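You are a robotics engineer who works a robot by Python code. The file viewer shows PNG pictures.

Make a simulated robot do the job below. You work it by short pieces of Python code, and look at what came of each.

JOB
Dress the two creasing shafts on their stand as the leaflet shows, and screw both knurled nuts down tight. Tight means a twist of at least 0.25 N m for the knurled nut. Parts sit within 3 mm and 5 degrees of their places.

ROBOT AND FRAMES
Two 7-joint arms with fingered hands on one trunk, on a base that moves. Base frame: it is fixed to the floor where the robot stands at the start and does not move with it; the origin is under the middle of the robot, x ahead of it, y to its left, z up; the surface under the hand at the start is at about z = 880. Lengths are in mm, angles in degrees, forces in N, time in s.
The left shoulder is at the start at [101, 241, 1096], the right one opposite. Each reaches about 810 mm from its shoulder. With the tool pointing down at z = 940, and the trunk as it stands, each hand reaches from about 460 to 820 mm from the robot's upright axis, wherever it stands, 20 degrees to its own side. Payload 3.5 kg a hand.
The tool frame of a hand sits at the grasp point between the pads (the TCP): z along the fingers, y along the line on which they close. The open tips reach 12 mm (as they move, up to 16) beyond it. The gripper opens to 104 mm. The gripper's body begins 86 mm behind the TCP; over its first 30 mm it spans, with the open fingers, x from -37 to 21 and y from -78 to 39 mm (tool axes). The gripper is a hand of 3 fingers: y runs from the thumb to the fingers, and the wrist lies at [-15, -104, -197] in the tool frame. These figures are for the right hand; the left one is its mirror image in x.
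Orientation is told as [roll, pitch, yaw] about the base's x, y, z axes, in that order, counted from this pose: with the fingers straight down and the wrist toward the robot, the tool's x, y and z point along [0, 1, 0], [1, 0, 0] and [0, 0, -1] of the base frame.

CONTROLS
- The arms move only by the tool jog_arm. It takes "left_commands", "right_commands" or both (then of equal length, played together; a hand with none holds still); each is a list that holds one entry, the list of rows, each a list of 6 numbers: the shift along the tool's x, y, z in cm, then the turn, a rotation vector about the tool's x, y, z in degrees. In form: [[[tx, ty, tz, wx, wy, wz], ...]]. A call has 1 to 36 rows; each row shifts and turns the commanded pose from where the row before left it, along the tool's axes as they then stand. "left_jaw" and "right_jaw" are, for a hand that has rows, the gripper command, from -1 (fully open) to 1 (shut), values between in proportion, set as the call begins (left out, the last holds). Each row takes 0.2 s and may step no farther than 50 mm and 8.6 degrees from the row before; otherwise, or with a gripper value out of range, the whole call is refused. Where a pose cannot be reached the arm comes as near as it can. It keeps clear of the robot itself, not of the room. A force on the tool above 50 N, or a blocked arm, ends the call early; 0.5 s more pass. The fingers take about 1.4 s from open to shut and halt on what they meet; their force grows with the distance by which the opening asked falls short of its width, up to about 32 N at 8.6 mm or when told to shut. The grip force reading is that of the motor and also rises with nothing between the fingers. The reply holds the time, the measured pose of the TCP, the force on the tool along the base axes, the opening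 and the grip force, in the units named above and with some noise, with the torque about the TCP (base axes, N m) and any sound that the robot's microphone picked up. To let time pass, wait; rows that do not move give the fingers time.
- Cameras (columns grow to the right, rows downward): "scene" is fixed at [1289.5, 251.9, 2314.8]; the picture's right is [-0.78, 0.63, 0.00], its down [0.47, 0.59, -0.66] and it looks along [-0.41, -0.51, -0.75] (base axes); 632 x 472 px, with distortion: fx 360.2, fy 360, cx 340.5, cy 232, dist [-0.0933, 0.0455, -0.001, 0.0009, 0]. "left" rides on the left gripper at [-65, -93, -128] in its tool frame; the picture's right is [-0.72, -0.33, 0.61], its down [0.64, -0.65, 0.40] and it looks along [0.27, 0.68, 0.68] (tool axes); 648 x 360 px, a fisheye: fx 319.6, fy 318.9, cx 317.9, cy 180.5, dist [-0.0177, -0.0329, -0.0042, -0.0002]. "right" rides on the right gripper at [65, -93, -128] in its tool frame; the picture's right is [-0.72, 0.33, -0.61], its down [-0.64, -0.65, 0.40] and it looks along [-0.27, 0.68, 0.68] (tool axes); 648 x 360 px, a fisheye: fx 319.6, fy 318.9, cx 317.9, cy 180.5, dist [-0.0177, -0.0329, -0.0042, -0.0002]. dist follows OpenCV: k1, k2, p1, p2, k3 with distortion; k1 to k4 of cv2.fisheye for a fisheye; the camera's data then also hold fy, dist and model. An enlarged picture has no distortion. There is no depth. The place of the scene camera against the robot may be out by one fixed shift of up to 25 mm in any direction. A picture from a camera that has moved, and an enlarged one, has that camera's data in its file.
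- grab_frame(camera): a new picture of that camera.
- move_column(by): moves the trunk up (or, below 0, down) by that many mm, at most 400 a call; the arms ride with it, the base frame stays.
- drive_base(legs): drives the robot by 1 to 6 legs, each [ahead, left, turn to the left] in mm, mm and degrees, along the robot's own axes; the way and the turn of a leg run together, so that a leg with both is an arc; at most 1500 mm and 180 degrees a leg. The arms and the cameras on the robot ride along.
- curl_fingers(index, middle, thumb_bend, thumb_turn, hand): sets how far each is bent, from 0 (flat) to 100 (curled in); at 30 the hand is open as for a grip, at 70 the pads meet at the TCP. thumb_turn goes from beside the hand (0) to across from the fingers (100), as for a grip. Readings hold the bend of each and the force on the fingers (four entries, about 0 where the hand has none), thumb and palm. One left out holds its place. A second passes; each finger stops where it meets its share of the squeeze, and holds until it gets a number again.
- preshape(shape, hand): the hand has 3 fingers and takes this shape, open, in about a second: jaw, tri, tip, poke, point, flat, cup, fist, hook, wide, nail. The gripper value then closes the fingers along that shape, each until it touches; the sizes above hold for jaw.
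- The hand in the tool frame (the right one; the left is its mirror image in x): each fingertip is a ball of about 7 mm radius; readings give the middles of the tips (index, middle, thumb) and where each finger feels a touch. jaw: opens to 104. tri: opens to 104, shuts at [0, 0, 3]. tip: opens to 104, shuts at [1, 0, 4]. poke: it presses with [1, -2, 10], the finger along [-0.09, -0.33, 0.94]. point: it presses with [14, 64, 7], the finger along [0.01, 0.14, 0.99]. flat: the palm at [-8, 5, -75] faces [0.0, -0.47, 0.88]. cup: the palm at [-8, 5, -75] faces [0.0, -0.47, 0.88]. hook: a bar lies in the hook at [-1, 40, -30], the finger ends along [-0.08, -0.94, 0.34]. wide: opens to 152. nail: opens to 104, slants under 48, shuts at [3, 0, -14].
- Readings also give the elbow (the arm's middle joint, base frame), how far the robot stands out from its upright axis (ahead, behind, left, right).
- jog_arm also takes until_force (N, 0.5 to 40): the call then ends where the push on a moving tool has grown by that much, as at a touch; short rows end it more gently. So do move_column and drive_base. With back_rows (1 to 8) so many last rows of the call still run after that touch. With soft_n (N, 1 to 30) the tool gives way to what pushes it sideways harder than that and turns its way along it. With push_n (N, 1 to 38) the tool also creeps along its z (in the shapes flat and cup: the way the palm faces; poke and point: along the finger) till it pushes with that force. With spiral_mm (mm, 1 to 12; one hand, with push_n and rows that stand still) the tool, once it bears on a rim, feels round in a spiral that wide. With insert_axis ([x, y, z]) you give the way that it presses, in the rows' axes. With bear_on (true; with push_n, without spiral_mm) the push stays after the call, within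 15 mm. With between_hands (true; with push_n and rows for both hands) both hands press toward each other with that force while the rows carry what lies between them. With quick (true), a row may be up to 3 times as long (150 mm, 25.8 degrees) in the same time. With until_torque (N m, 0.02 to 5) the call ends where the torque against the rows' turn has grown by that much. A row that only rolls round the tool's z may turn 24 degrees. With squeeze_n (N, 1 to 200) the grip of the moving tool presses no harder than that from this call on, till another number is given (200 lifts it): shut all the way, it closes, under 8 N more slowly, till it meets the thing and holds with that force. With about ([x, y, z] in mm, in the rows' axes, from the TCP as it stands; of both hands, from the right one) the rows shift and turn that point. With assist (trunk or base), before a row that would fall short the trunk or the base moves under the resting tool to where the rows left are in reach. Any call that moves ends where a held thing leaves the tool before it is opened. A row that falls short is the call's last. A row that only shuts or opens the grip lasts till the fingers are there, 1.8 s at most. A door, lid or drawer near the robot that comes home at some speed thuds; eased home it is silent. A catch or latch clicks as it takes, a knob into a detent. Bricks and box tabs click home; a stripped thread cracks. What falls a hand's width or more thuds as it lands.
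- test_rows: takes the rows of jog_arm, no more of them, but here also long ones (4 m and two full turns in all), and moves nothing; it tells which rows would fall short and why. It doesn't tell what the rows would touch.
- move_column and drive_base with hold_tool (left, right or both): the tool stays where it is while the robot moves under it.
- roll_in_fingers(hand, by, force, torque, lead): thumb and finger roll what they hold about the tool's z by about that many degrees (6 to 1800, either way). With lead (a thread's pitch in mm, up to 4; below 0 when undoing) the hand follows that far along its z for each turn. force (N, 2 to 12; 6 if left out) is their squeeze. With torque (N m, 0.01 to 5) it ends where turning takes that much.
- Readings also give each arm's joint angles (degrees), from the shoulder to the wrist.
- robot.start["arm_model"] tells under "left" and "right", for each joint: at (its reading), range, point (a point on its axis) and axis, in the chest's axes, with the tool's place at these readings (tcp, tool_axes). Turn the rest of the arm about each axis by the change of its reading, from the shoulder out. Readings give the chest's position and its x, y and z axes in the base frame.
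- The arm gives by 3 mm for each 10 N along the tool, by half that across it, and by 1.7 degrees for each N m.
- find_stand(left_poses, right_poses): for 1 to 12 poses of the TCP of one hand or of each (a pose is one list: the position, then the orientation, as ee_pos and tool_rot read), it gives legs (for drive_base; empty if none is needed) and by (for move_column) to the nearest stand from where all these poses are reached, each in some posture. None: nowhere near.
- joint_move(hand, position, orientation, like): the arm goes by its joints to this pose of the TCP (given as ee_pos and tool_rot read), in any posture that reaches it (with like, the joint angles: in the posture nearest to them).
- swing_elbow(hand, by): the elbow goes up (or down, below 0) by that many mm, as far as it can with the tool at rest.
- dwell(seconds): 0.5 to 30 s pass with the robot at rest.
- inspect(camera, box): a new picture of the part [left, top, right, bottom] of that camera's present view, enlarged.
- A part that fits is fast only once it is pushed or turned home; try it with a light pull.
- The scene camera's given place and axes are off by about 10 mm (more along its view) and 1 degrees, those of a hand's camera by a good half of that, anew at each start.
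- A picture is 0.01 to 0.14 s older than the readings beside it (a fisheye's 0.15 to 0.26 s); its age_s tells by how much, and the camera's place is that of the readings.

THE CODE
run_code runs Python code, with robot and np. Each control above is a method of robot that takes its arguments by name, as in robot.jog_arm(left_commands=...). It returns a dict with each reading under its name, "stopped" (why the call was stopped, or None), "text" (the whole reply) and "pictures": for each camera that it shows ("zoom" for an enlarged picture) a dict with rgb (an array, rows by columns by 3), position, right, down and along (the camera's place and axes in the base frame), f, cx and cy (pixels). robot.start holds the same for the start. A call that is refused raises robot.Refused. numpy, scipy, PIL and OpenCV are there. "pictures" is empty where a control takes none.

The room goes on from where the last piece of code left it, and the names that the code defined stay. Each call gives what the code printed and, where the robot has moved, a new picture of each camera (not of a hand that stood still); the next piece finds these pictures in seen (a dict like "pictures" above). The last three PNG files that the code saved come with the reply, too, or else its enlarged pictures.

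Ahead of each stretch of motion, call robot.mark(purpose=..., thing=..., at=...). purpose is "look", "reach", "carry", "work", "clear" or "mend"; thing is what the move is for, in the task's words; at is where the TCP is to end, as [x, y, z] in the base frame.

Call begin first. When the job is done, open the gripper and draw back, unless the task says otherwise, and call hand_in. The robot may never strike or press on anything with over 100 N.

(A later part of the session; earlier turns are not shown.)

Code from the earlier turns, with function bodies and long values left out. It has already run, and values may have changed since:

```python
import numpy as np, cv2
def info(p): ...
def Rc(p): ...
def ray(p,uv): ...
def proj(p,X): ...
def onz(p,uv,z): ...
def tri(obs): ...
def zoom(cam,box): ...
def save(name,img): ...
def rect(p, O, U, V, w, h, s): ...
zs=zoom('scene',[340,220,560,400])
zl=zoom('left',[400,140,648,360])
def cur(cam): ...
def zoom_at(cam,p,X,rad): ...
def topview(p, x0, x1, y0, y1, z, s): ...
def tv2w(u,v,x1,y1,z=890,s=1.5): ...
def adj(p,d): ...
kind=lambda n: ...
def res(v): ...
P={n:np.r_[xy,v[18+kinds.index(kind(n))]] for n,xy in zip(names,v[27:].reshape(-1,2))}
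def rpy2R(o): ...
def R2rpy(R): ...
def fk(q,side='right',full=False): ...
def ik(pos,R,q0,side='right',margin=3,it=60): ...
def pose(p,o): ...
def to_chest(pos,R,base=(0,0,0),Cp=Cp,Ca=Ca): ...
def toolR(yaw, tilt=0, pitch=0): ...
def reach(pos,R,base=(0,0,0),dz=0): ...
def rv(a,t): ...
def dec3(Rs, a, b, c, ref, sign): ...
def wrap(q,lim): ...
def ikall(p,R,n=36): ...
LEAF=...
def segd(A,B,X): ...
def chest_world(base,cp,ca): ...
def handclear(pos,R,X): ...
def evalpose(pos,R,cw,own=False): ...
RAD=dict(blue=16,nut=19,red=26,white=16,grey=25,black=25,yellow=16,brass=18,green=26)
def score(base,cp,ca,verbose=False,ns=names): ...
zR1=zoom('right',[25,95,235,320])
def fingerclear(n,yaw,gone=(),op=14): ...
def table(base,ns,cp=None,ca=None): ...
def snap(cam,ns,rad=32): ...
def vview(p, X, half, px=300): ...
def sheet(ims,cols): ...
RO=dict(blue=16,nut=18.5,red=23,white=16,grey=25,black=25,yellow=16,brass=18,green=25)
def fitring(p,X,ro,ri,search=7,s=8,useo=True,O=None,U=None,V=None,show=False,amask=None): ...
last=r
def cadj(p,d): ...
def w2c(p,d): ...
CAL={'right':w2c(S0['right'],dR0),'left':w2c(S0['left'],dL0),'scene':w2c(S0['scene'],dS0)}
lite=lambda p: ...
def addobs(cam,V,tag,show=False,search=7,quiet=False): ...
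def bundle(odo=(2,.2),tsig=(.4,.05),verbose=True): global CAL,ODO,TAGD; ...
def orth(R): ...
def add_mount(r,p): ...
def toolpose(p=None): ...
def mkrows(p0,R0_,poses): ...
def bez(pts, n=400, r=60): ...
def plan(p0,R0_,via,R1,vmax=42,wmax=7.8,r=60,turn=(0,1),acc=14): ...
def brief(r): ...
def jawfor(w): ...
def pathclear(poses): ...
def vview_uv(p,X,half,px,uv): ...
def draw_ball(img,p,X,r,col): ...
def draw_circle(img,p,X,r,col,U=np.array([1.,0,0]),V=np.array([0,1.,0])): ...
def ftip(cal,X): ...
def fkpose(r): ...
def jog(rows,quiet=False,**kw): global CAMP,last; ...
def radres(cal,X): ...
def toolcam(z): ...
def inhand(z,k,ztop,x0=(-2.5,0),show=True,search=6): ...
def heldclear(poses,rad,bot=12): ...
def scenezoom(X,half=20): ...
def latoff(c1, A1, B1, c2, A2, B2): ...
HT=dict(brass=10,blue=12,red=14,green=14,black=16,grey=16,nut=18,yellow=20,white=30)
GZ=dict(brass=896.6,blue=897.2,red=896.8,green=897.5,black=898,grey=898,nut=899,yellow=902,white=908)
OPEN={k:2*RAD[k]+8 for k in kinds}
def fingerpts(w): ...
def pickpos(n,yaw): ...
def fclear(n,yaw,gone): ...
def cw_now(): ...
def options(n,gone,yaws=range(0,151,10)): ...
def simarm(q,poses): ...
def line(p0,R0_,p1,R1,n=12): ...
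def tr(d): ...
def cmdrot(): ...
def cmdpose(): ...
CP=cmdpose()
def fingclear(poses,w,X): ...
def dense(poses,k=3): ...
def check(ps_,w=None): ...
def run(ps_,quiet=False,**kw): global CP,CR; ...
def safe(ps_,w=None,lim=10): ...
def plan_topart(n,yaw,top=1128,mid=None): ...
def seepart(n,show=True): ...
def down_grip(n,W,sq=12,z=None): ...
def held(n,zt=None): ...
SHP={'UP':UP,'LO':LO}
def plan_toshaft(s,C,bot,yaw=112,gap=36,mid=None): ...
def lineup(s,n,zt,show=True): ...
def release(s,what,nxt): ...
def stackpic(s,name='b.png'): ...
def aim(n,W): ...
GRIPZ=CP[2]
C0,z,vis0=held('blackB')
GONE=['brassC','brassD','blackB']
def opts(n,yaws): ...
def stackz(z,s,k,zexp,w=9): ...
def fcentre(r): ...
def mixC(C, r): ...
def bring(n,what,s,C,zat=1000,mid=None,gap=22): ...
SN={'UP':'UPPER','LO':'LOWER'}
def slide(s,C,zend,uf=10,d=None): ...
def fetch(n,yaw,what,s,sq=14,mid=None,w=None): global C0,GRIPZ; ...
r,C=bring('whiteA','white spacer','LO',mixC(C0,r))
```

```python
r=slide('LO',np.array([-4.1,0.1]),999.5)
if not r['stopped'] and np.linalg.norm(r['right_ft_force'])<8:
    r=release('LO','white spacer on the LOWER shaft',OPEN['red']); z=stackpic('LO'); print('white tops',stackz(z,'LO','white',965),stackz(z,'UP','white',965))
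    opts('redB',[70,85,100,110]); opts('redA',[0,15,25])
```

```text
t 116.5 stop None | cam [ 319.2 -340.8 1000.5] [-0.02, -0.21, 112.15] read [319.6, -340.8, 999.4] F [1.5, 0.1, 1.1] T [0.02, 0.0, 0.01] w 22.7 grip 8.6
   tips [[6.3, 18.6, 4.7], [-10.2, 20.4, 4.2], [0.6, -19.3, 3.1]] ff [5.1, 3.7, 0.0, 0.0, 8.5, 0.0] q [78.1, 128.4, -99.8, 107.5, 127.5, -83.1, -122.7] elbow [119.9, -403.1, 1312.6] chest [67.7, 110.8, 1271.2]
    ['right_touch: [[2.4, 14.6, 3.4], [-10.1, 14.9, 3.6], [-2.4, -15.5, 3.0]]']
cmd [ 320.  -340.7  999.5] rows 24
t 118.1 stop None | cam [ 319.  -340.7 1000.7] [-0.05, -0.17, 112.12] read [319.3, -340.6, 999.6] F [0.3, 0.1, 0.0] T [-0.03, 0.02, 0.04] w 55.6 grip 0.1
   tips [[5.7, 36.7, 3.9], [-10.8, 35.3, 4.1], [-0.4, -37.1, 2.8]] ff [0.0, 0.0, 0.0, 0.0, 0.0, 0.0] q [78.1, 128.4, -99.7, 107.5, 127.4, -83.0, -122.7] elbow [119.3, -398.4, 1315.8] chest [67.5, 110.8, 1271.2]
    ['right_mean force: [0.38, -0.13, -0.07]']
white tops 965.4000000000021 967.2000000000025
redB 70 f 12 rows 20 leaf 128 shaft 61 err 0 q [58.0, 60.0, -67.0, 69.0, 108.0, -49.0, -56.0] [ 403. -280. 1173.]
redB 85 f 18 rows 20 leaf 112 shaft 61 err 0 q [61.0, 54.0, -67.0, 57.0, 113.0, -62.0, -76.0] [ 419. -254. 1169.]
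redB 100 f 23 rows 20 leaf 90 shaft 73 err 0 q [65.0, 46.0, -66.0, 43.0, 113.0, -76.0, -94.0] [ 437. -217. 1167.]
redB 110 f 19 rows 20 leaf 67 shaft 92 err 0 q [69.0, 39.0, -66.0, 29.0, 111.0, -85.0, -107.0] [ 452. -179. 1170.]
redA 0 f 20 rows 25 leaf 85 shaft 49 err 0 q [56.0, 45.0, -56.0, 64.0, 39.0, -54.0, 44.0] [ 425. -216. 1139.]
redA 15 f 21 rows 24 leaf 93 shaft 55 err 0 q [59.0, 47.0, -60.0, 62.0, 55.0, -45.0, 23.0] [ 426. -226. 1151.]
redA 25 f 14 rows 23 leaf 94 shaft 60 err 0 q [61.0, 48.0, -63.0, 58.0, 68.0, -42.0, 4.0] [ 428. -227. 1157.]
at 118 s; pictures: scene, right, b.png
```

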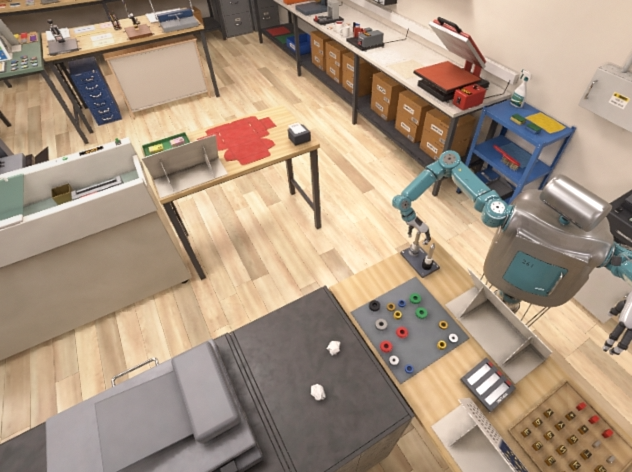

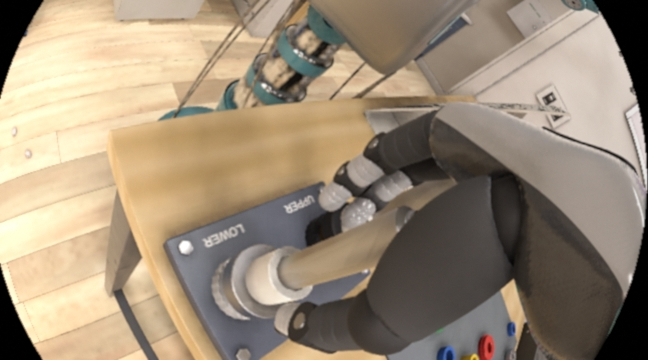

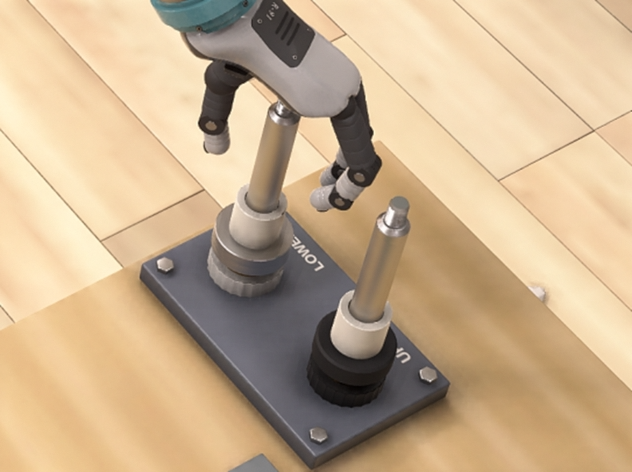

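```python
SEQ={'UP':['brass','black','white','red','blue','green','yellow','black','brass','nut'],'LO':['brass','grey','white','green','blue','red','yellow','grey','brass','nut']}
def stackview(s,n,zc,half=45,over=True):
    X=np.r_[SHP[s][:2]-[.3,.2],zc]; z=scenezoom(X,12); q=cadj(z,CAL['scene']); z2=dict(q); im=np.clip(z['rgb'].astype(float)**.75*4,0,255).astype(np.uint8)
    h=909.
    if over:
        az=np.arctan2(*(q['position']-X)[1::-1])
        for k in SEQ[s][:n]:
            for hh in (h,h+HT[k]):
                th=az+np.linspace(-.5,.5,12); uv=proj(q,np.c_[X[0]+RO[k]*np.cos(th),X[1]+RO[k]*np.sin(th),np.full(12,hh)])
                cv2.polylines(im,[np.round(uv*16).astype(np.int32)],False,(255,0,255),1,cv2.LINE_AA,4)
            h+=HT[k]
    z2['rgb']=im; return vview(z2,X,half,720)
save('a.png',sheet([stackview('UP',3,940),stackview('LO',3,940)],2))
```

```text
at 118 s; pictures: a.png
```

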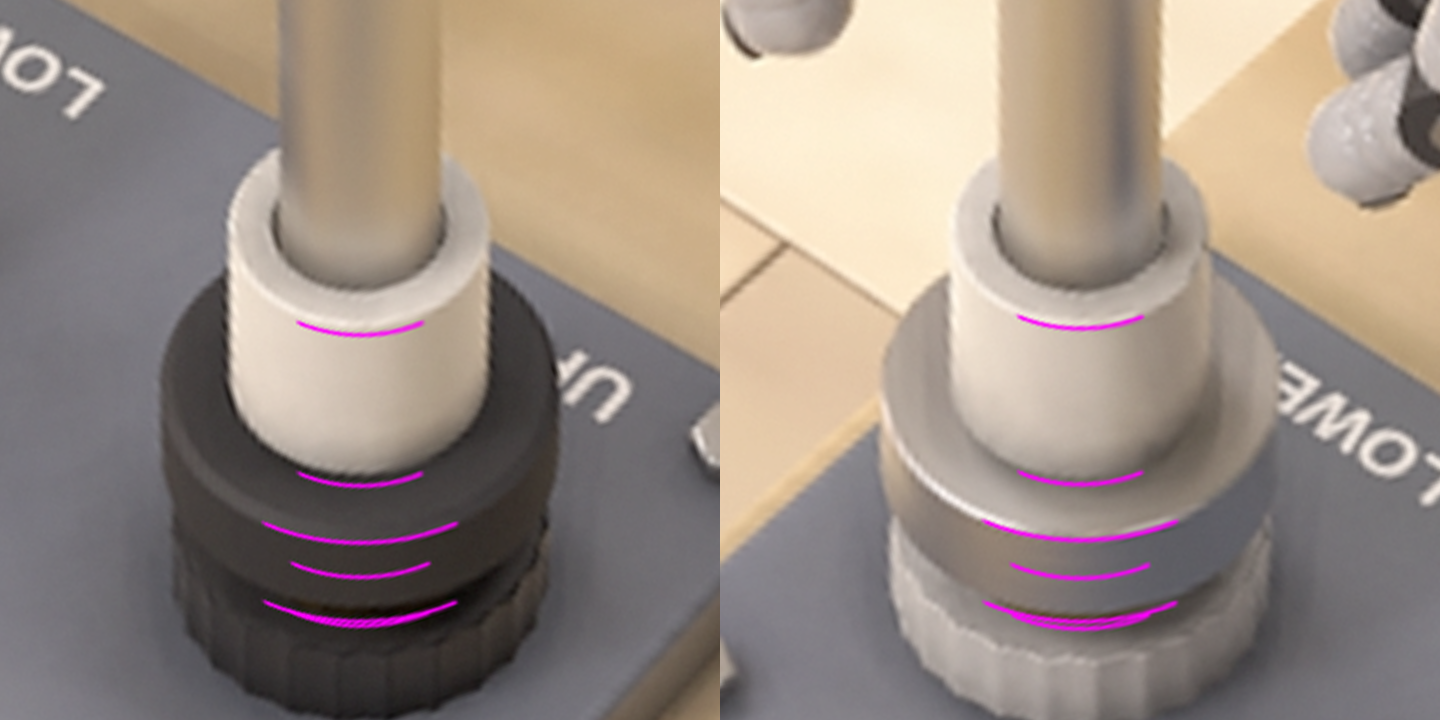

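```python
GZ['red']=897.3
r=fetch('redB',95,'red creasing disc','UP',sq=12)
r,C=bring('redB','red creasing disc','UP',mixC(C0,r)); print(fcentre(r))
```

```text
{'n': 18, 'arm_leaf': 110, 'arm_shaft': 77, 'ikerr': 0, 'jm': 14, 'hand_leaf': 149, 'fing_shaft': 16} [ 429. -246. 1184.] every row is in reach
t 122.1 stop None | cam [669.8 -73.5 936.9] [-0.13, -0.16, 95.33] read [670.8, -72.9, 937.2] F [0.1, 0.0, 0.8] T [-0.02, -0.03, -0.01] w 55.6 grip 0.0
   tips [[5.7, 36.7, 3.9], [-10.8, 35.3, 4.1], [-0.4, -37.1, 2.8]] ff [0.1, 0.0, 0.1, 0.1, 0.0, 0.0] q [66.9, 52.8, -66.8, 53.7, 113.9, -73.5, -83.7] elbow [428.3, -243.1, 1183.7] chest [67.5, 110.8, 1271.7]
redB in tool [-1.6 -2.5 38. ] rad [10.27 22.76] 0.05 world [672.7 -73.7] vs map [ 0.  -1.3]
t 124.2 stop None | cam [669.  -73.1 898.3] [-0.13, -0.34, 95.34] read [668.0, -72.6, 896.8] F [0.0, 0.3, -0.7] T [0.05, 0.02, 0.01] w 55.6 grip 0.0
   tips [[5.7, 36.7, 3.9], [-10.8, 35.3, 4.1], [-0.4, -37.1, 2.8]] ff [0.1, 0.0, 0.0, 0.1, 0.0, 0.0] q [63.3, 49.5, -65.9, 48.2, 114.0, -71.6, -88.6] elbow [431.0, -231.6, 1167.6] chest [67.5, 110.8, 1271.6]
t 125.8 stop None | cam [668.9 -73.6 898.2] [-0.11, -0.29, 95.3] read [667.9, -73.1, 896.7] F [0.1, 0.5, -0.1] T [-0.01, -0.04, 0.01] w 43.8 grip 11.9
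   tips [[6.4, 27.9, 3.5], [-11.2, 30.1, 3.9], [-0.2, -28.8, 3.2]] ff [6.3, 4.7, 0.0, 0.0, 11.5, 0.0] q [63.3, 49.6, -65.9, 48.2, 113.9, -71.6, -88.5] elbow [431.0, -231.6, 1167.6] chest [67.5, 110.8, 1271.7]
    ['right_mean force: [-0.16, 0.11, 0.05]', 'right_touch: [[4.1, 23.5, 3.3], [-11.0, 25.5, 4.4], [0.0, -24.2, 3.6]]']
held [-4.89  0.12 -0.7 ] [10.58 23.45] 0.07
by fingers [-5.95  0.6 ]
{'n': 16, 'arm_leaf': 103, 'arm_shaft': 70, 'ikerr': 0, 'jm': 16, 'hand_leaf': 101, 'fing_shaft': 22} [ 117. -393. 1346.] every row is in reach
t 129.4 stop None | cam [ 330.6 -241.7 1103.3] [0.13, 0.03, 112.05] read [331.8, -241.3, 1103.0] F [0.3, 0.3, -0.9] T [0.01, -0.01, -0.02] w 43.3 grip 12.2
   tips [[6.4, 27.9, 3.5], [-11.2, 30.1, 3.9], [-0.2, -28.8, 3.2]] ff [6.1, 4.6, 0.0, 0.0, 11.2, 0.1] q [74.1, 130.6, -75.2, 126.9, 137.1, -85.0, -97.8] elbow [114.8, -396.8, 1337.9] chest [67.7, 110.8, 1271.4]
    ['right_touch: [[3.1, 24.3, 4.5], [-10.3, 25.3, 4.8], [-0.2, -24.3, 2.4]]']
held [-5.09 -0.14 -0.7 ] [10.51 23.15] 0.1
cmd [ 333.5 -240.5 1102.7] mix before [-4.52 -0.34  0.  ] now [-4.76 -0.56  0.  ]
[-5.94957627  0.60338983]
at 129 s; pictures: scene, right, c.png, a.png
```

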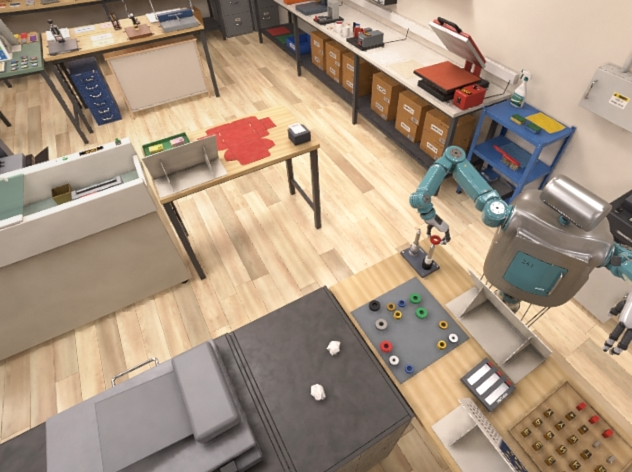

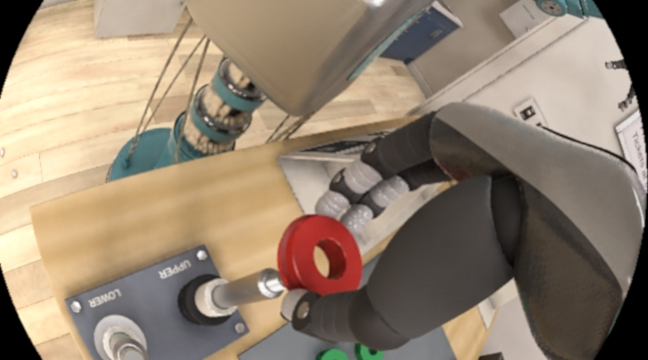

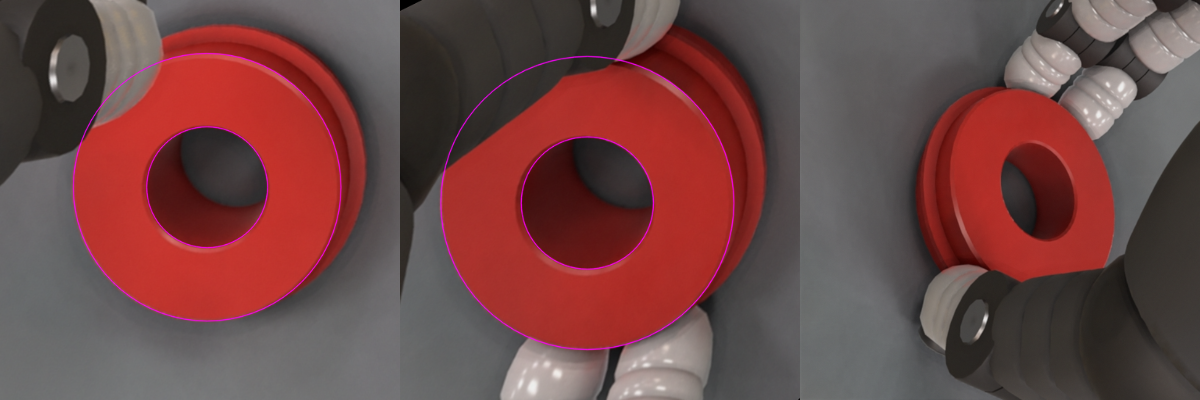

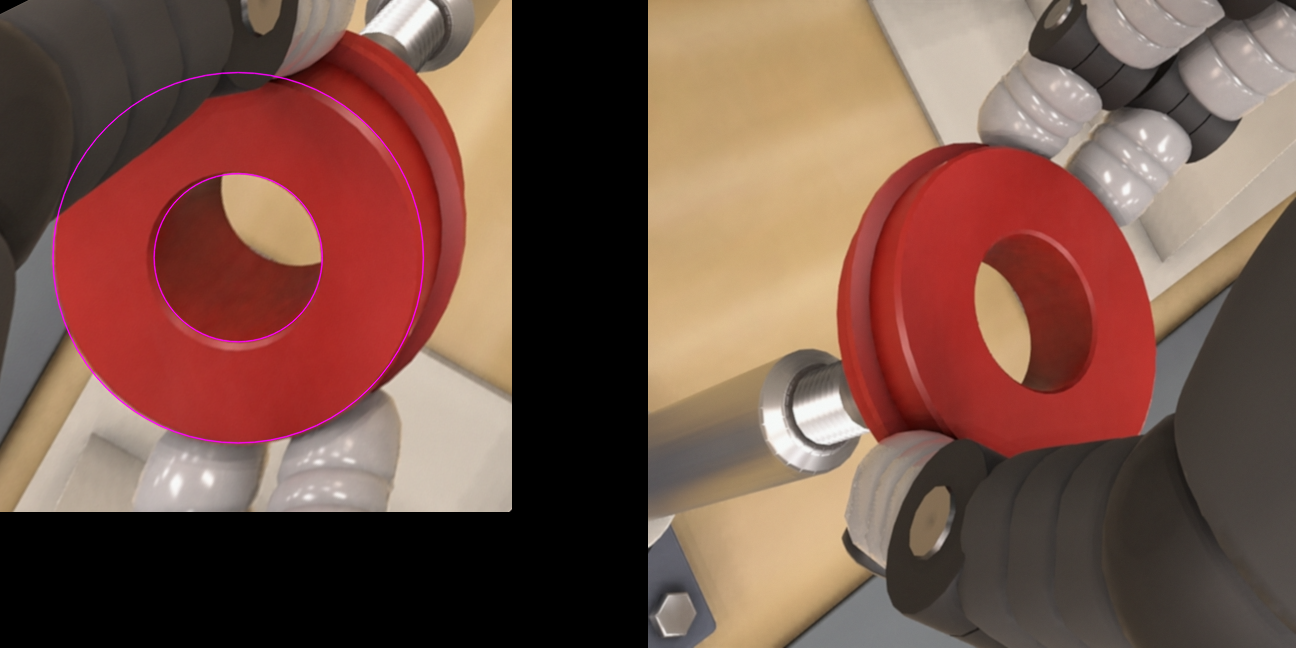

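```python
r=slide('UP',np.array([-4.7,-.2]),999.5)
if not r['stopped'] and np.linalg.norm(r['right_ft_force'])<8:
    r=release('UP','red creasing disc on the UPPER shaft',OPEN['green']); z=stackpic('UP'); print('red top',stackz(z,'UP','red',979))
    opts('greenB',[110,120,130]); opts('greenA',[110,120,130])
```

```text
t 134.2 stop None | cam [ 331.9 -241.7 1001.4] [0.22, 0.08, 112.04] read [333.1, -240.8, 1000.2] F [1.8, -2.1, -0.6] T [-0.02, -0.02, -0.01] w 43.5 grip 11.8
   tips [[6.8, 26.3, 3.7], [-11.7, 29.1, 4.0], [-0.1, -29.9, 3.1]] ff [4.9, 4.3, 0.0, 0.0, 12.3, 0.0] q [72.5, 124.2, -95.0, 125.3, 126.7, -68.8, -105.7] elbow [147.8, -401.7, 1319.0] chest [67.7, 110.4, 1271.4]
    ['right_touch: [[4.4, 21.5, 3.0], [-11.5, 24.7, 3.5], [-0.8, -25.8, 3.0]]']
cmd [ 333.4 -240.7  999.5] rows 22
t 135.6 stop None | cam [ 330.9 -241.4 1000.8] [0.16, -0.06, 112.05] read [332.3, -239.1, 1000.1] F [-0.6, -0.5, 0.2] T [-0.03, -0.02, 0.0] w 57.2 grip 0.1
   tips [[5.9, 34.6, 3.9], [-11.1, 36.1, 4.1], [-0.2, -37.6, 3.0]] ff [0.0, 0.1, 0.0, 0.1, 0.0, 0.1] q [72.5, 124.2, -95.1, 125.4, 126.7, -68.8, -105.7] elbow [147.8, -401.7, 1319.0] chest [67.5, 110.8, 1271.4]
    ['right_mean force: [0.95, -1.02, 0.24]']
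red top 980.8000000000025
greenB 110 f 13 rows 15 leaf 100 shaft 86 err 0 q [54.0, 82.0, -78.0, 93.0, 125.0, -60.0, -98.0] [ 337. -358. 1228.]
greenB 120 f 20 rows 15 leaf 100 shaft 86 err 0 q [54.0, 79.0, -76.0, 89.0, 123.0, -68.0, -104.0] [ 348. -349. 1219.]
greenB 130 f 19 rows 15 leaf 101 shaft 83 err 0 q [54.0, 75.0, -74.0, 87.0, 119.0, -75.0, -110.0] [ 358. -339. 1210.]
greenA 110 f 19 rows 16 leaf 78 shaft 74 err 0 q [54.0, 70.0, -71.0, 89.0, 117.0, -62.0, -86.0] [ 371. -323. 1194.]
greenA 120 f 26 rows 16 leaf 78 shaft 73 err 0 q [55.0, 67.0, -70.0, 85.0, 116.0, -71.0, -94.0] [ 381. -311. 1186.]
greenA 130 f 31 rows 16 leaf 78 shaft 66 err 0 q [56.0, 64.0, -69.0, 81.0, 114.0, -78.0, -101.0] [ 391. -297. 1179.]
at 136 s; pictures: scene, right, b.png
```

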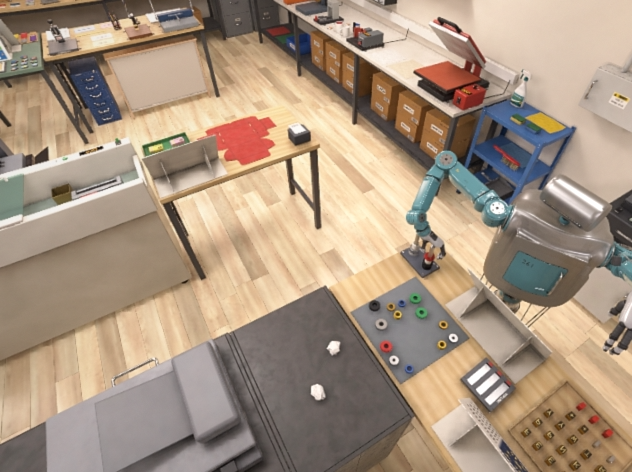

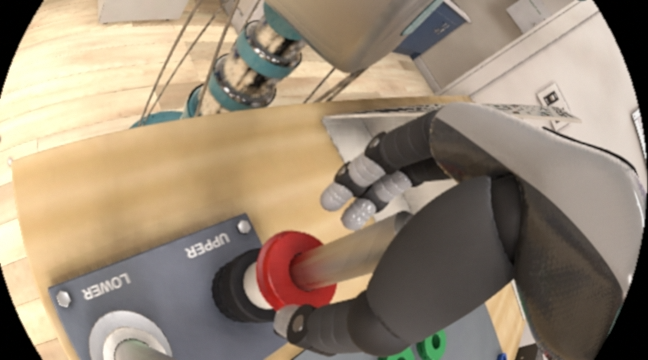

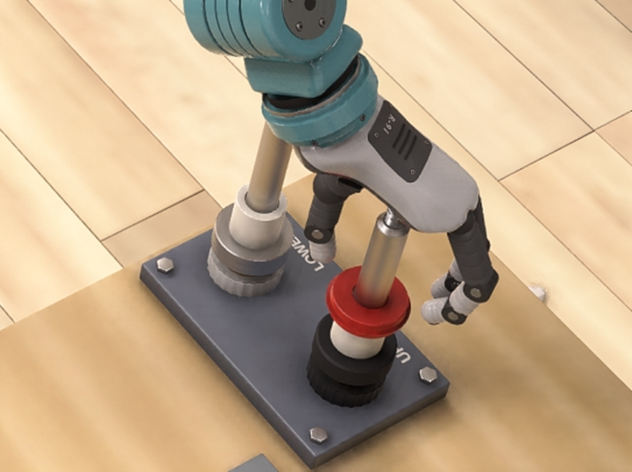

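```python
r=fetch('greenB',118,'green creasing disc','LO',sq=12)
r,C=bring('greenB','green creasing disc','LO',mixC(C0,r)); print(fcentre(r))
```

```text
{'n': 13, 'arm_leaf': 171, 'arm_shaft': 97, 'ikerr': 0, 'jm': 17, 'hand_leaf': 100, 'fing_shaft': 16} [ 338. -359. 1236.] every row is in reach
t 138.7 stop None | cam [ 502.6 -156.   936.2] [0.19, -0.15, 118.09] read [503.4, -155.7, 934.1] F [-0.1, -0.3, 0.7] T [-0.02, 0.0, -0.02] w 58.0 grip 0.1
   tips [[5.7, 36.2, 3.6], [-11.1, 36.1, 4.1], [-0.2, -37.6, 3.0]] ff [0.0, 0.0, 0.0, 0.0, 0.1, 0.1] q [55.1, 82.8, -72.2, 94.2, 123.1, -70.3, -98.7] elbow [333.4, -358.2, 1235.9] chest [67.5, 110.8, 1271.4]
greenB in tool [-7.9 -0.  38. ] rad [10.68 25.65] 0.06 world [ 513.4 -149.7] vs map [5.4 3.6]
t 141.0 stop None | cam [ 506.9 -151.9  899.3] [0.3, -0.14, 118.06] read [508.2, -151.9, 897.9] F [0.1, -0.4, -0.2] T [0.0, 0.02, 0.02] w 58.0 grip 0.0
   tips [[5.7, 36.2, 3.6], [-11.1, 36.1, 4.1], [-0.2, -37.6, 3.0]] ff [0.0, 0.1, 0.1, 0.0, 0.0, 0.0] q [56.5, 78.7, -78.7, 89.1, 123.6, -66.6, -102.7] elbow [348.7, -351.1, 1219.1] chest [67.5, 110.9, 1271.6]
t 142.3 stop None | cam [ 506.9 -152.2  899.3] [0.27, -0.1, 118.04] read [508.4, -152.1, 898.0] F [0.1, 0.1, -0.2] T [0.01, 0.01, 0.02] w 42.5 grip 12.1
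   tips [[6.0, 27.8, 4.8], [-11.1, 27.7, 4.4], [-0.2, -29.7, 3.7]] ff [6.6, 4.0, 0.0, 0.0, 10.6, 0.0] q [56.4, 78.7, -78.6, 89.1, 123.6, -66.6, -102.7] elbow [348.7, -351.1, 1219.1] chest [67.5, 110.8, 1271.6]
    ['right_mean force: [0.1, -0.09, 0.09]', 'right_touch: [[4.6, 22.3, 3.5], [-10.1, 22.4, 3.7], [-1.4, -25.5, 3.2]]']
held [-1.62 -0.94 -0.5 ] [10.68 25.67] 0.06
by fingers [-2.39 -0.38]
{'n': 14, 'arm_leaf': 168, 'arm_shaft': 92, 'ikerr': 0, 'jm': 13, 'hand_leaf': 123, 'fing_shaft': 22} [ 100. -391. 1338.] every row is in reach
t 145.7 stop None | cam [ 320.7 -338.2 1103.3] [-0.29, -0.02, 111.88] read [321.7, -338.6, 1101.6] F [0.1, 0.0, -0.5] T [0.0, -0.02, -0.02] w 41.1 grip 12.0
   tips [[6.6, 26.6, 3.8], [-10.4, 26.7, 3.6], [-0.2, -29.7, 3.7]] ff [7.5, 4.3, 0.1, 0.0, 11.6, 0.0] q [74.5, 133.6, -80.4, 109.5, 134.9, -96.3, -115.2] elbow [99.7, -389.7, 1336.9] chest [66.7, 110.9, 1271.6]
    ['right_touch: [[3.7, 23.1, 4.0], [-10.6, 22.0, 3.9], [-1.4, -25.0, 2.6]]']
held [-2.23 -0.9  -0.5 ] [10.72 25.62] 0.06
cmd [ 321.7 -339.8 1102.6] mix before [-2.22 -0.18  0.  ] now [-2.44 -0.62  0.  ]
[-2.06214371 -0.91443024]
at 146 s; pictures: scene, right, c.png, a.png
```

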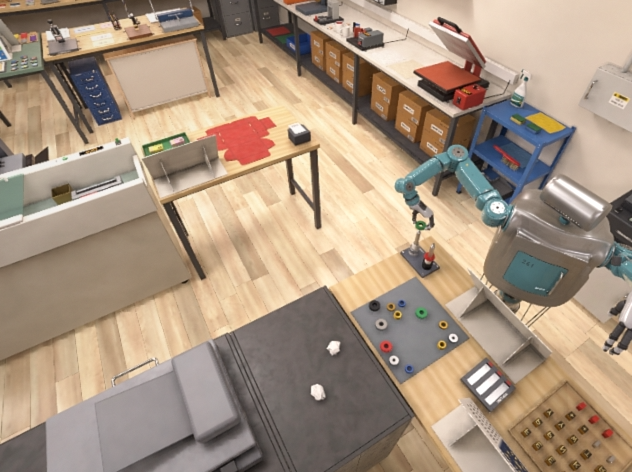

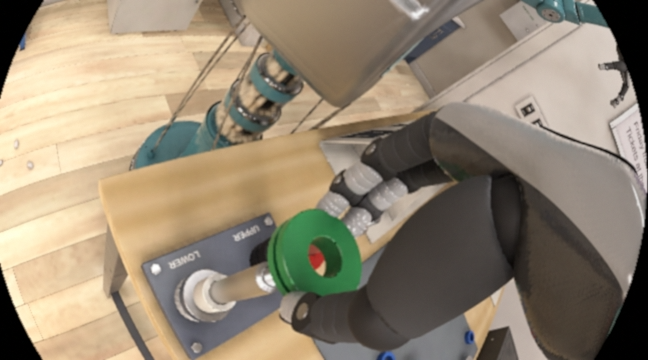

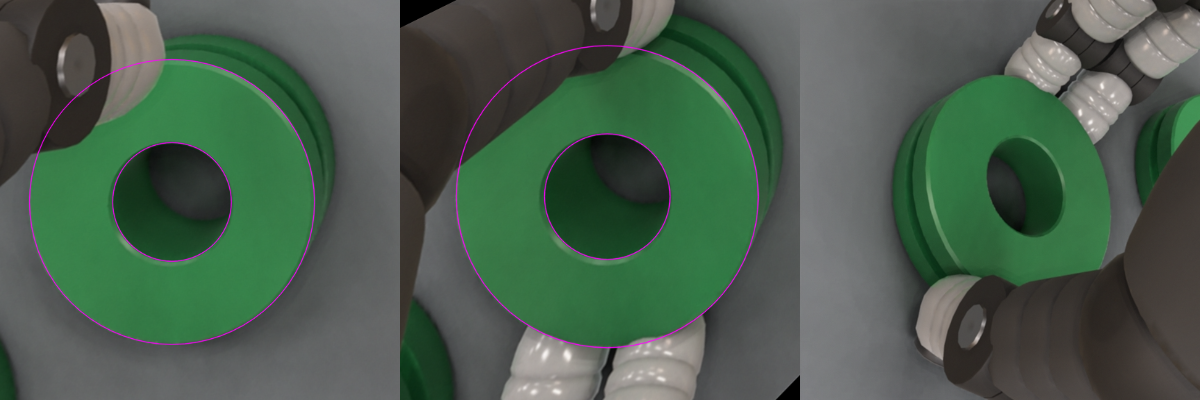

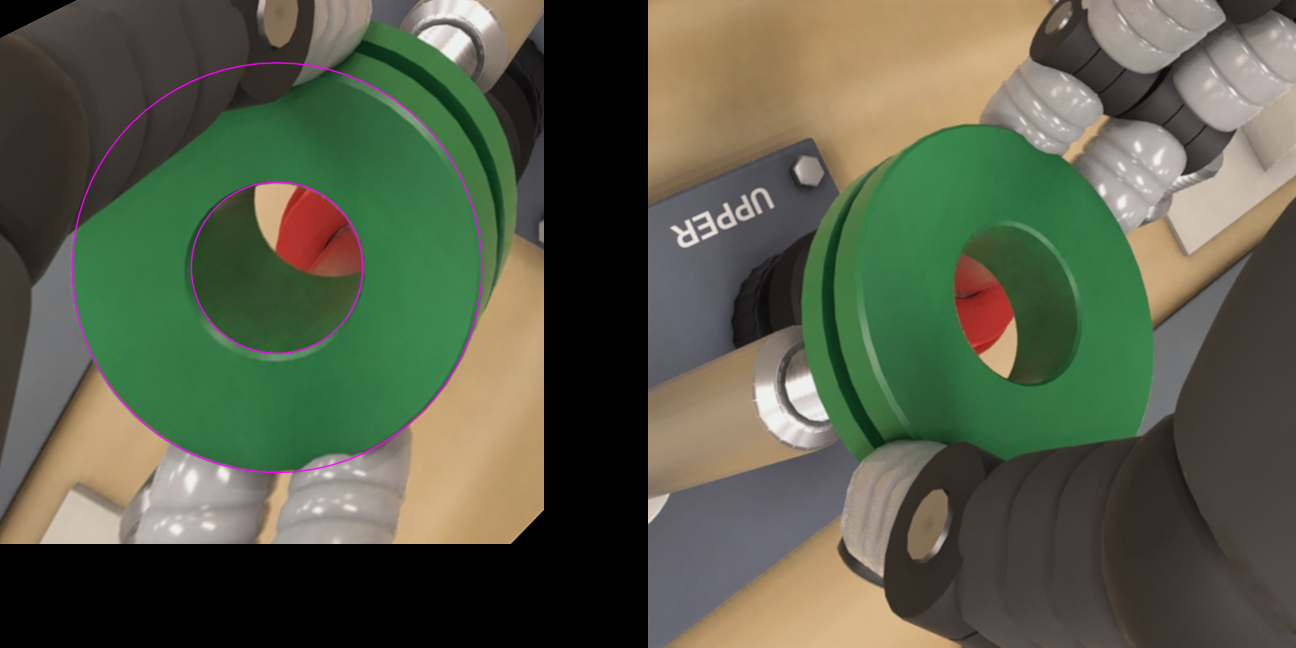

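```python
r=slide('LO',np.array([-2.3,-.5]),999.5)
if not r['stopped'] and np.linalg.norm(r['right_ft_force'])<8:
    r=release('LO','green creasing disc on the LOWER shaft',55); z=stackpic('LO'); print('tops',stackz(z,'UP','red',979),stackz(z,'LO','green',979))
    opts('blueB',[85,95,105,115]); opts('blueA',[10,25,40,50])
```

```text
t 150.4 stop None | cam [ 320.2 -339.7 1000.6] [-0.22, 0.05, 111.99] read [320.8, -339.2, 999.4] F [2.6, 2.4, 0.7] T [-0.02, -0.01, 0.03] w 41.4 grip 12.3
   tips [[6.1, 26.0, 4.4], [-10.4, 26.7, 3.6], [0.6, -30.3, 3.1]] ff [7.6, 4.7, 0.0, 0.0, 10.8, 0.0] q [77.7, 128.2, -99.7, 107.8, 127.6, -82.3, -122.5] elbow [121.0, -397.6, 1313.8] chest [67.0, 111.3, 1271.6]
    ['right_touch: [[3.8, 21.9, 4.2], [-10.6, 23.0, 3.2], [-0.9, -25.3, 3.0]]']
cmd [ 321.5 -339.5  999.5] rows 22
t 151.6 stop None | cam [ 320.3 -339.9  999.8] [-0.2, 0.04, 111.85] read [319.2, -340.4, 998.4] F [-0.1, 0.7, 0.1] T [-0.01, 0.0, 0.01] w 53.4 grip 0.0
   tips [[5.2, 33.6, 4.2], [-11.6, 33.7, 4.6], [0.1, -36.1, 3.3]] ff [0.0, 0.1, 0.0, 0.1, 0.0, 0.0] q [77.7, 128.3, -99.8, 107.8, 127.5, -82.3, -122.6] elbow [119.4, -400.4, 1314.4] chest [66.7, 110.9, 1271.6]
    ['right_mean force: [0.91, 0.77, 0.0]']
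tops 980.8000000000025 980.0000000000023
blueB 85 f 21 rows 17 leaf 166 shaft 88 err 0 q [56.0, 80.0, -79.0, 83.0, 130.0, -51.0, -85.0] [ 342. -353. 1225.]
blueB 95 f 24 rows 17 leaf 164 shaft 88 err 0 q [56.0, 77.0, -77.0, 78.0, 129.0, -60.0, -93.0] [ 353. -344. 1217.]
blueB 105 f 20 rows 17 leaf 159 shaft 83 err 0 q [57.0, 74.0, -75.0, 73.0, 127.0, -68.0, -101.0] [ 365. -332. 1207.]
blueB 115 f 15 rows 17 leaf 152 shaft 80 err 0 q [58.0, 70.0, -73.0, 68.0, 123.0, -76.0, -108.0] [ 376. -319. 1199.]
blueA 10 f 33 rows 25 leaf 35 shaft 71 err 0 q [63.0, 31.0, -62.0, 57.0, 38.0, -54.0, 42.0] [ 445. -141. 1138.]
blueA 25 f 40 rows 24 leaf 43 shaft 79 err 0 q [64.0, 33.0, -64.0, 55.0, 53.0, -46.0, 20.0] [ 447. -151. 1146.]
blueA 40 f 40 rows 23 leaf 42 shaft 86 err 0 q [66.0, 33.0, -65.0, 48.0, 72.0, -44.0, -9.0] [ 450. -147. 1152.]
blueA 50 f 34 rows 23 leaf 35 shaft 88 err 0 q [68.0, 30.0, -64.0, 40.0, 84.0, -46.0, -31.0] [ 454. -133. 1157.]
at 152 s; pictures: scene, right, b.png
```

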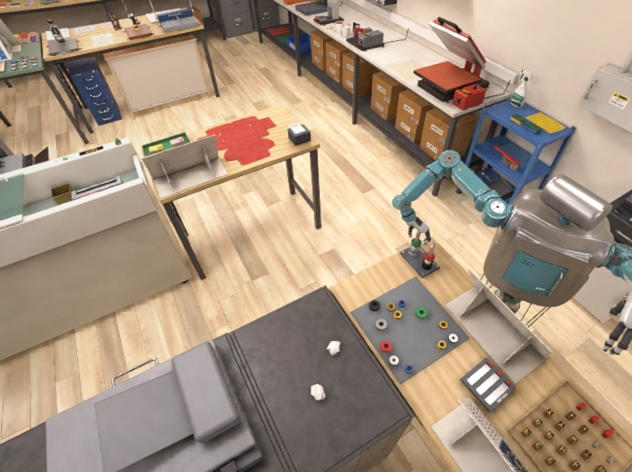

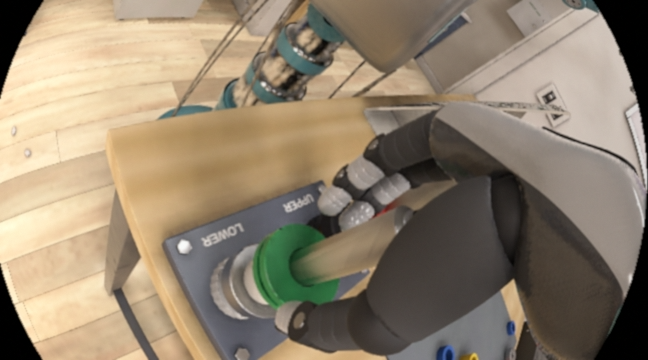

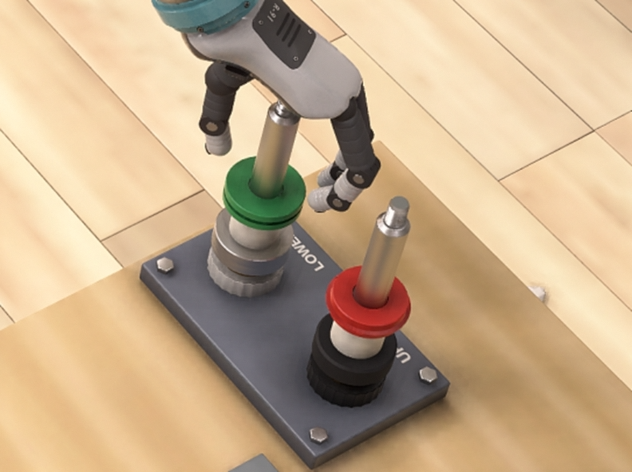

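```python
GZ['blue']=897.4
r=fetch('blueB',98,'blue spacer','UP',sq=12)
r,C=bring('blueB','blue spacer','UP',mixC(C0,r)); print(fcentre(r))
```

```text
{'n': 15, 'arm_leaf': 168, 'arm_shaft': 100, 'ikerr': 0, 'jm': 14, 'hand_leaf': 164, 'fing_shaft': 7} [ 349. -349. 1229.] every row is in reach
t 155.0 stop None | cam [ 569.6 -175.4  934. ] [0.06, -0.14, 98.07] read [570.3, -173.7, 933.0] F [0.7, 0.2, -0.6] T [0.0, -0.01, -0.04] w 39.1 grip 0.0
   tips [[5.7, 27.8, 3.6], [-11.3, 26.8, 3.9], [0.0, -28.1, 3.9]] ff [0.0, 0.1, 0.0, 0.1, 0.1, 0.1] q [57.8, 79.1, -73.1, 80.4, 126.5, -65.4, -91.3] elbow [347.9, -348.8, 1226.2] chest [66.6, 110.9, 1271.6]
blueB in tool [-3.2 -1.8 38. ] rad [10.45 16.09] 0.04 world [ 575.1 -174.8] vs map [ 1.6 -0.4]
t 157.1 stop None | cam [ 570.  -176.2  899.3] [-0.07, -0.06, 98.09] read [571.3, -176.4, 896.2] F [-0.3, 0.9, 0.1] T [0.0, 0.05, -0.01] w 39.1 grip 0.2
   tips [[5.7, 27.8, 3.6], [-11.3, 26.8, 3.9], [0.0, -28.1, 3.9]] ff [0.0, 0.0, 0.0, 0.1, 0.1, 0.0] q [54.2, 76.0, -73.6, 76.1, 127.5, -62.8, -95.6] elbow [354.1, -341.8, 1215.4] chest [66.7, 110.9, 1271.6]
t 158.7 stop None | cam [ 569.9 -176.   899.4] [-0.06, -0.06, 98.09] read [571.2, -176.2, 896.3] F [-0.2, -1.3, -1.1] T [0.0, 0.01, -0.01] w 25.4 grip 8.3
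   tips [[5.7, 18.9, 4.0], [-11.0, 19.9, 4.3], [-0.1, -19.8, 2.2]] ff [4.7, 3.9, 0.0, 0.1, 7.7, 0.0] q [54.2, 76.1, -73.6, 76.2, 127.5, -62.8, -95.5] elbow [354.1, -341.8, 1215.4] chest [66.7, 110.9, 1271.6]
    ['right_mean force: [-0.14, 0.05, 0.02]', 'right_touch: [[3.2, 15.2, 3.9], [-9.0, 15.4, 4.4], [-1.5, -14.8, 3.4]]']
held [-4.98  1.61  1.4 ] [10.5 16.2] 0.07
by fingers [-3.78  0.54]
{'n': 13, 'arm_leaf': 164, 'arm_shaft': 89, 'ikerr': 0, 'jm': 16, 'hand_leaf': 121, 'fing_shaft': 17} [ 118. -393. 1345.] every row is in reach
t 161.7 stop None | cam [ 333.1 -242.2 1103.3] [0.08, -0.05, 112.05] read [333.1, -241.9, 1100.8] F [0.2, -0.1, -0.1] T [-0.01, 0.02, 0.03] w 24.4 grip 8.3
   tips [[5.7, 18.9, 4.0], [-11.0, 19.9, 4.3], [-0.1, -19.8, 2.2]] ff [4.5, 4.3, 0.0, 0.0, 7.6, 0.1] q [74.2, 130.2, -75.6, 126.6, 136.7, -84.8, -97.8] elbow [121.2, -394.6, 1336.4] chest [65.4, 110.5, 1271.0]
    ['right_touch: [[3.6, 14.8, 4.2], [-10.0, 15.4, 3.7], [-2.7, -14.8, 3.2]]']
held [-5.37  1.01  1.4 ] [10.53 16.18] 0.07
cmd [ 334.2 -241.  1102.8] mix before [-4.02  0.39  0.  ] now [-4.52 -0.07  0.  ]
[-3.77957567  0.53608628]
at 162 s; pictures: scene, right, c.png, a.png
```

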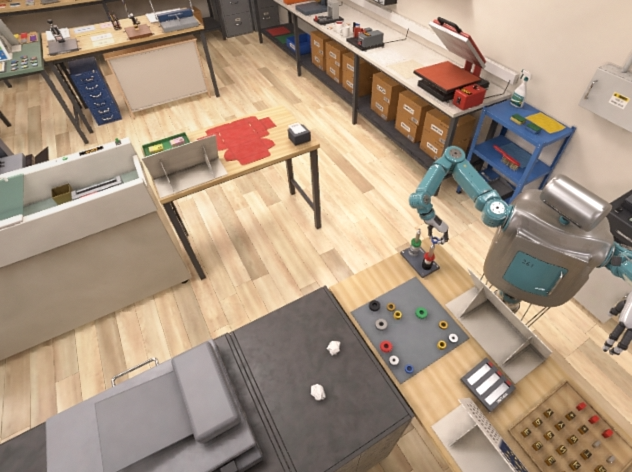

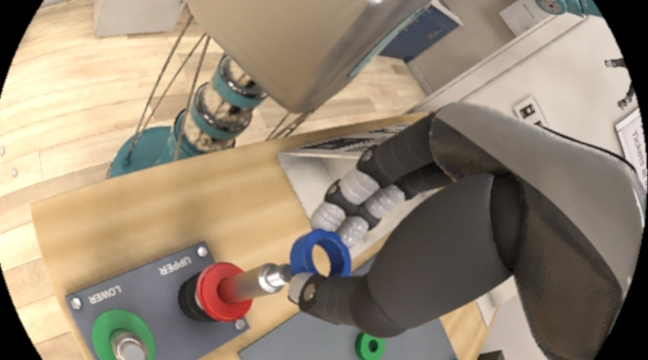

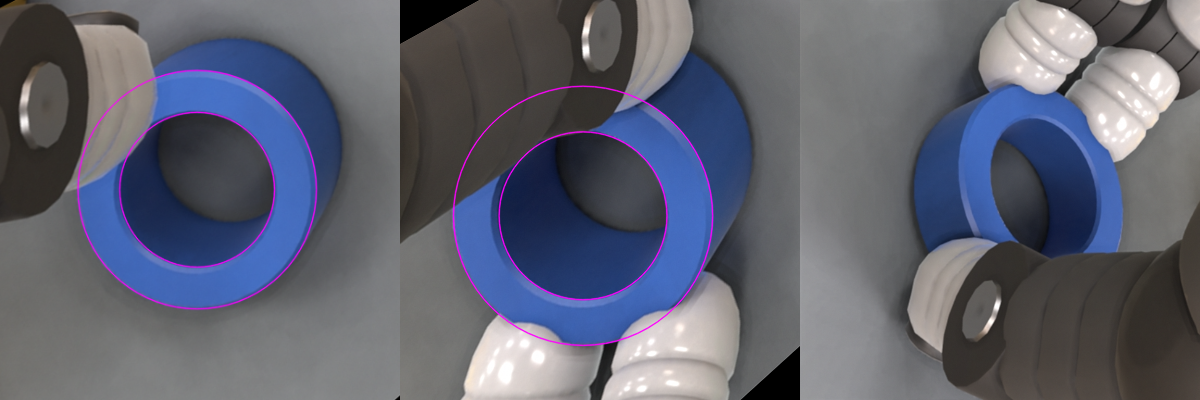

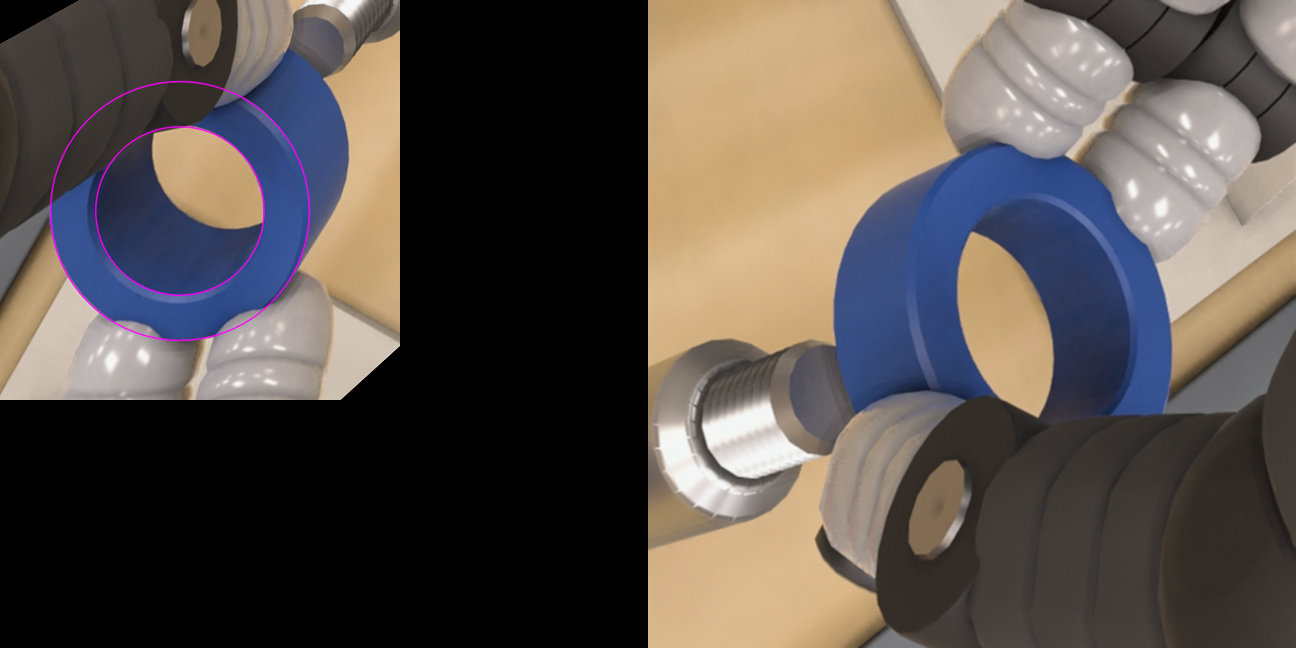

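```python
r=slide('UP',np.array([-4.3,.1]),999.5)
if not r['stopped'] and np.linalg.norm(r['right_ft_force'])<8:
    r=release('UP','blue spacer on the UPPER shaft',OPEN['blue']); z=stackpic('UP'); print('blue top',stackz(z,'UP','blue',992))
X,e=tri([(cadj(zs,CAL['scene']),[352,121]),(cadj(zR1,CAL['right']),[108,333])]); print(X.round(),e,'model',LEAF[29].round(),LEAF[0].round())
print(tri([(cadj(zs,CAL['scene']),[578,345]),(cadj(zl,CAL['left']),[287,507])]))
opts('blueA',[20,30,40])
```

```text
t 166.6 stop None | cam [ 332.9 -241.8 1000.7] [0.1, 0.13, 111.94] read [333.8, -241.9, 999.5] F [1.6, -2.6, 0.5] T [-0.01, 0.02, 0.0] w 23.5 grip 12.0
   tips [[6.2, 17.8, 3.8], [-11.0, 19.9, 2.7], [-0.1, -19.8, 2.2]] ff [4.4, 5.3, 0.1, 0.0, 11.5, 0.0] q [72.6, 124.2, -95.2, 125.1, 126.6, -68.8, -105.8] elbow [145.3, -400.2, 1323.5] chest [65.4, 110.2, 1271.0]
    ['right_touch: [[3.6, 13.3, 4.4], [-8.8, 15.0, 4.1], [-1.6, -14.8, 3.0]]']
cmd [ 333.9 -240.8  999.5] rows 22
t 167.8 stop None | cam [ 331.1 -242.1 1000.6] [0.13, -0.01, 111.99] read [332.5, -241.2, 999.9] F [-0.2, -0.2, -1.3] T [-0.01, 0.01, 0.0] w 39.3 grip 0.1
   tips [[6.1, 25.8, 4.6], [-11.0, 26.4, 4.6], [-0.4, -28.8, 2.2]] ff [0.1, 0.1, 0.0, 0.0, 0.0, 0.0] q [72.6, 124.2, -95.3, 125.2, 126.6, -68.7, -105.8] elbow [144.0, -402.9, 1321.9] chest [65.2, 110.5, 1271.0]
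    ['right_mean force: [0.77, -0.85, 0.52]']
blue top 983.0
[ 380.  -42. 1146.] [0.1 0.1] model [ 368.  -47. 1152.] [ 430.  373. 1152.]
(array([ 435.20112152,  373.89696352, 1143.248617  ]), array([0.1, 0.1]))
blueA 20 f 38 rows 23 leaf 41 shaft 79 err 0 q [64.0, 32.0, -64.0, 56.0, 48.0, -48.0, 28.0] [ 445. -148. 1144.]
blueA 30 f 43 rows 22 leaf 43 shaft 82 err 0 q [65.0, 33.0, -65.0, 53.0, 59.0, -45.0, 11.0] [ 447. -150. 1148.]
blueA 40 f 40 rows 22 leaf 41 shaft 84 err 0 q [66.0, 32.0, -64.0, 47.0, 72.0, -44.0, -9.0] [ 449. -145. 1151.]
at 168 s; pictures: scene, right, b.png
```

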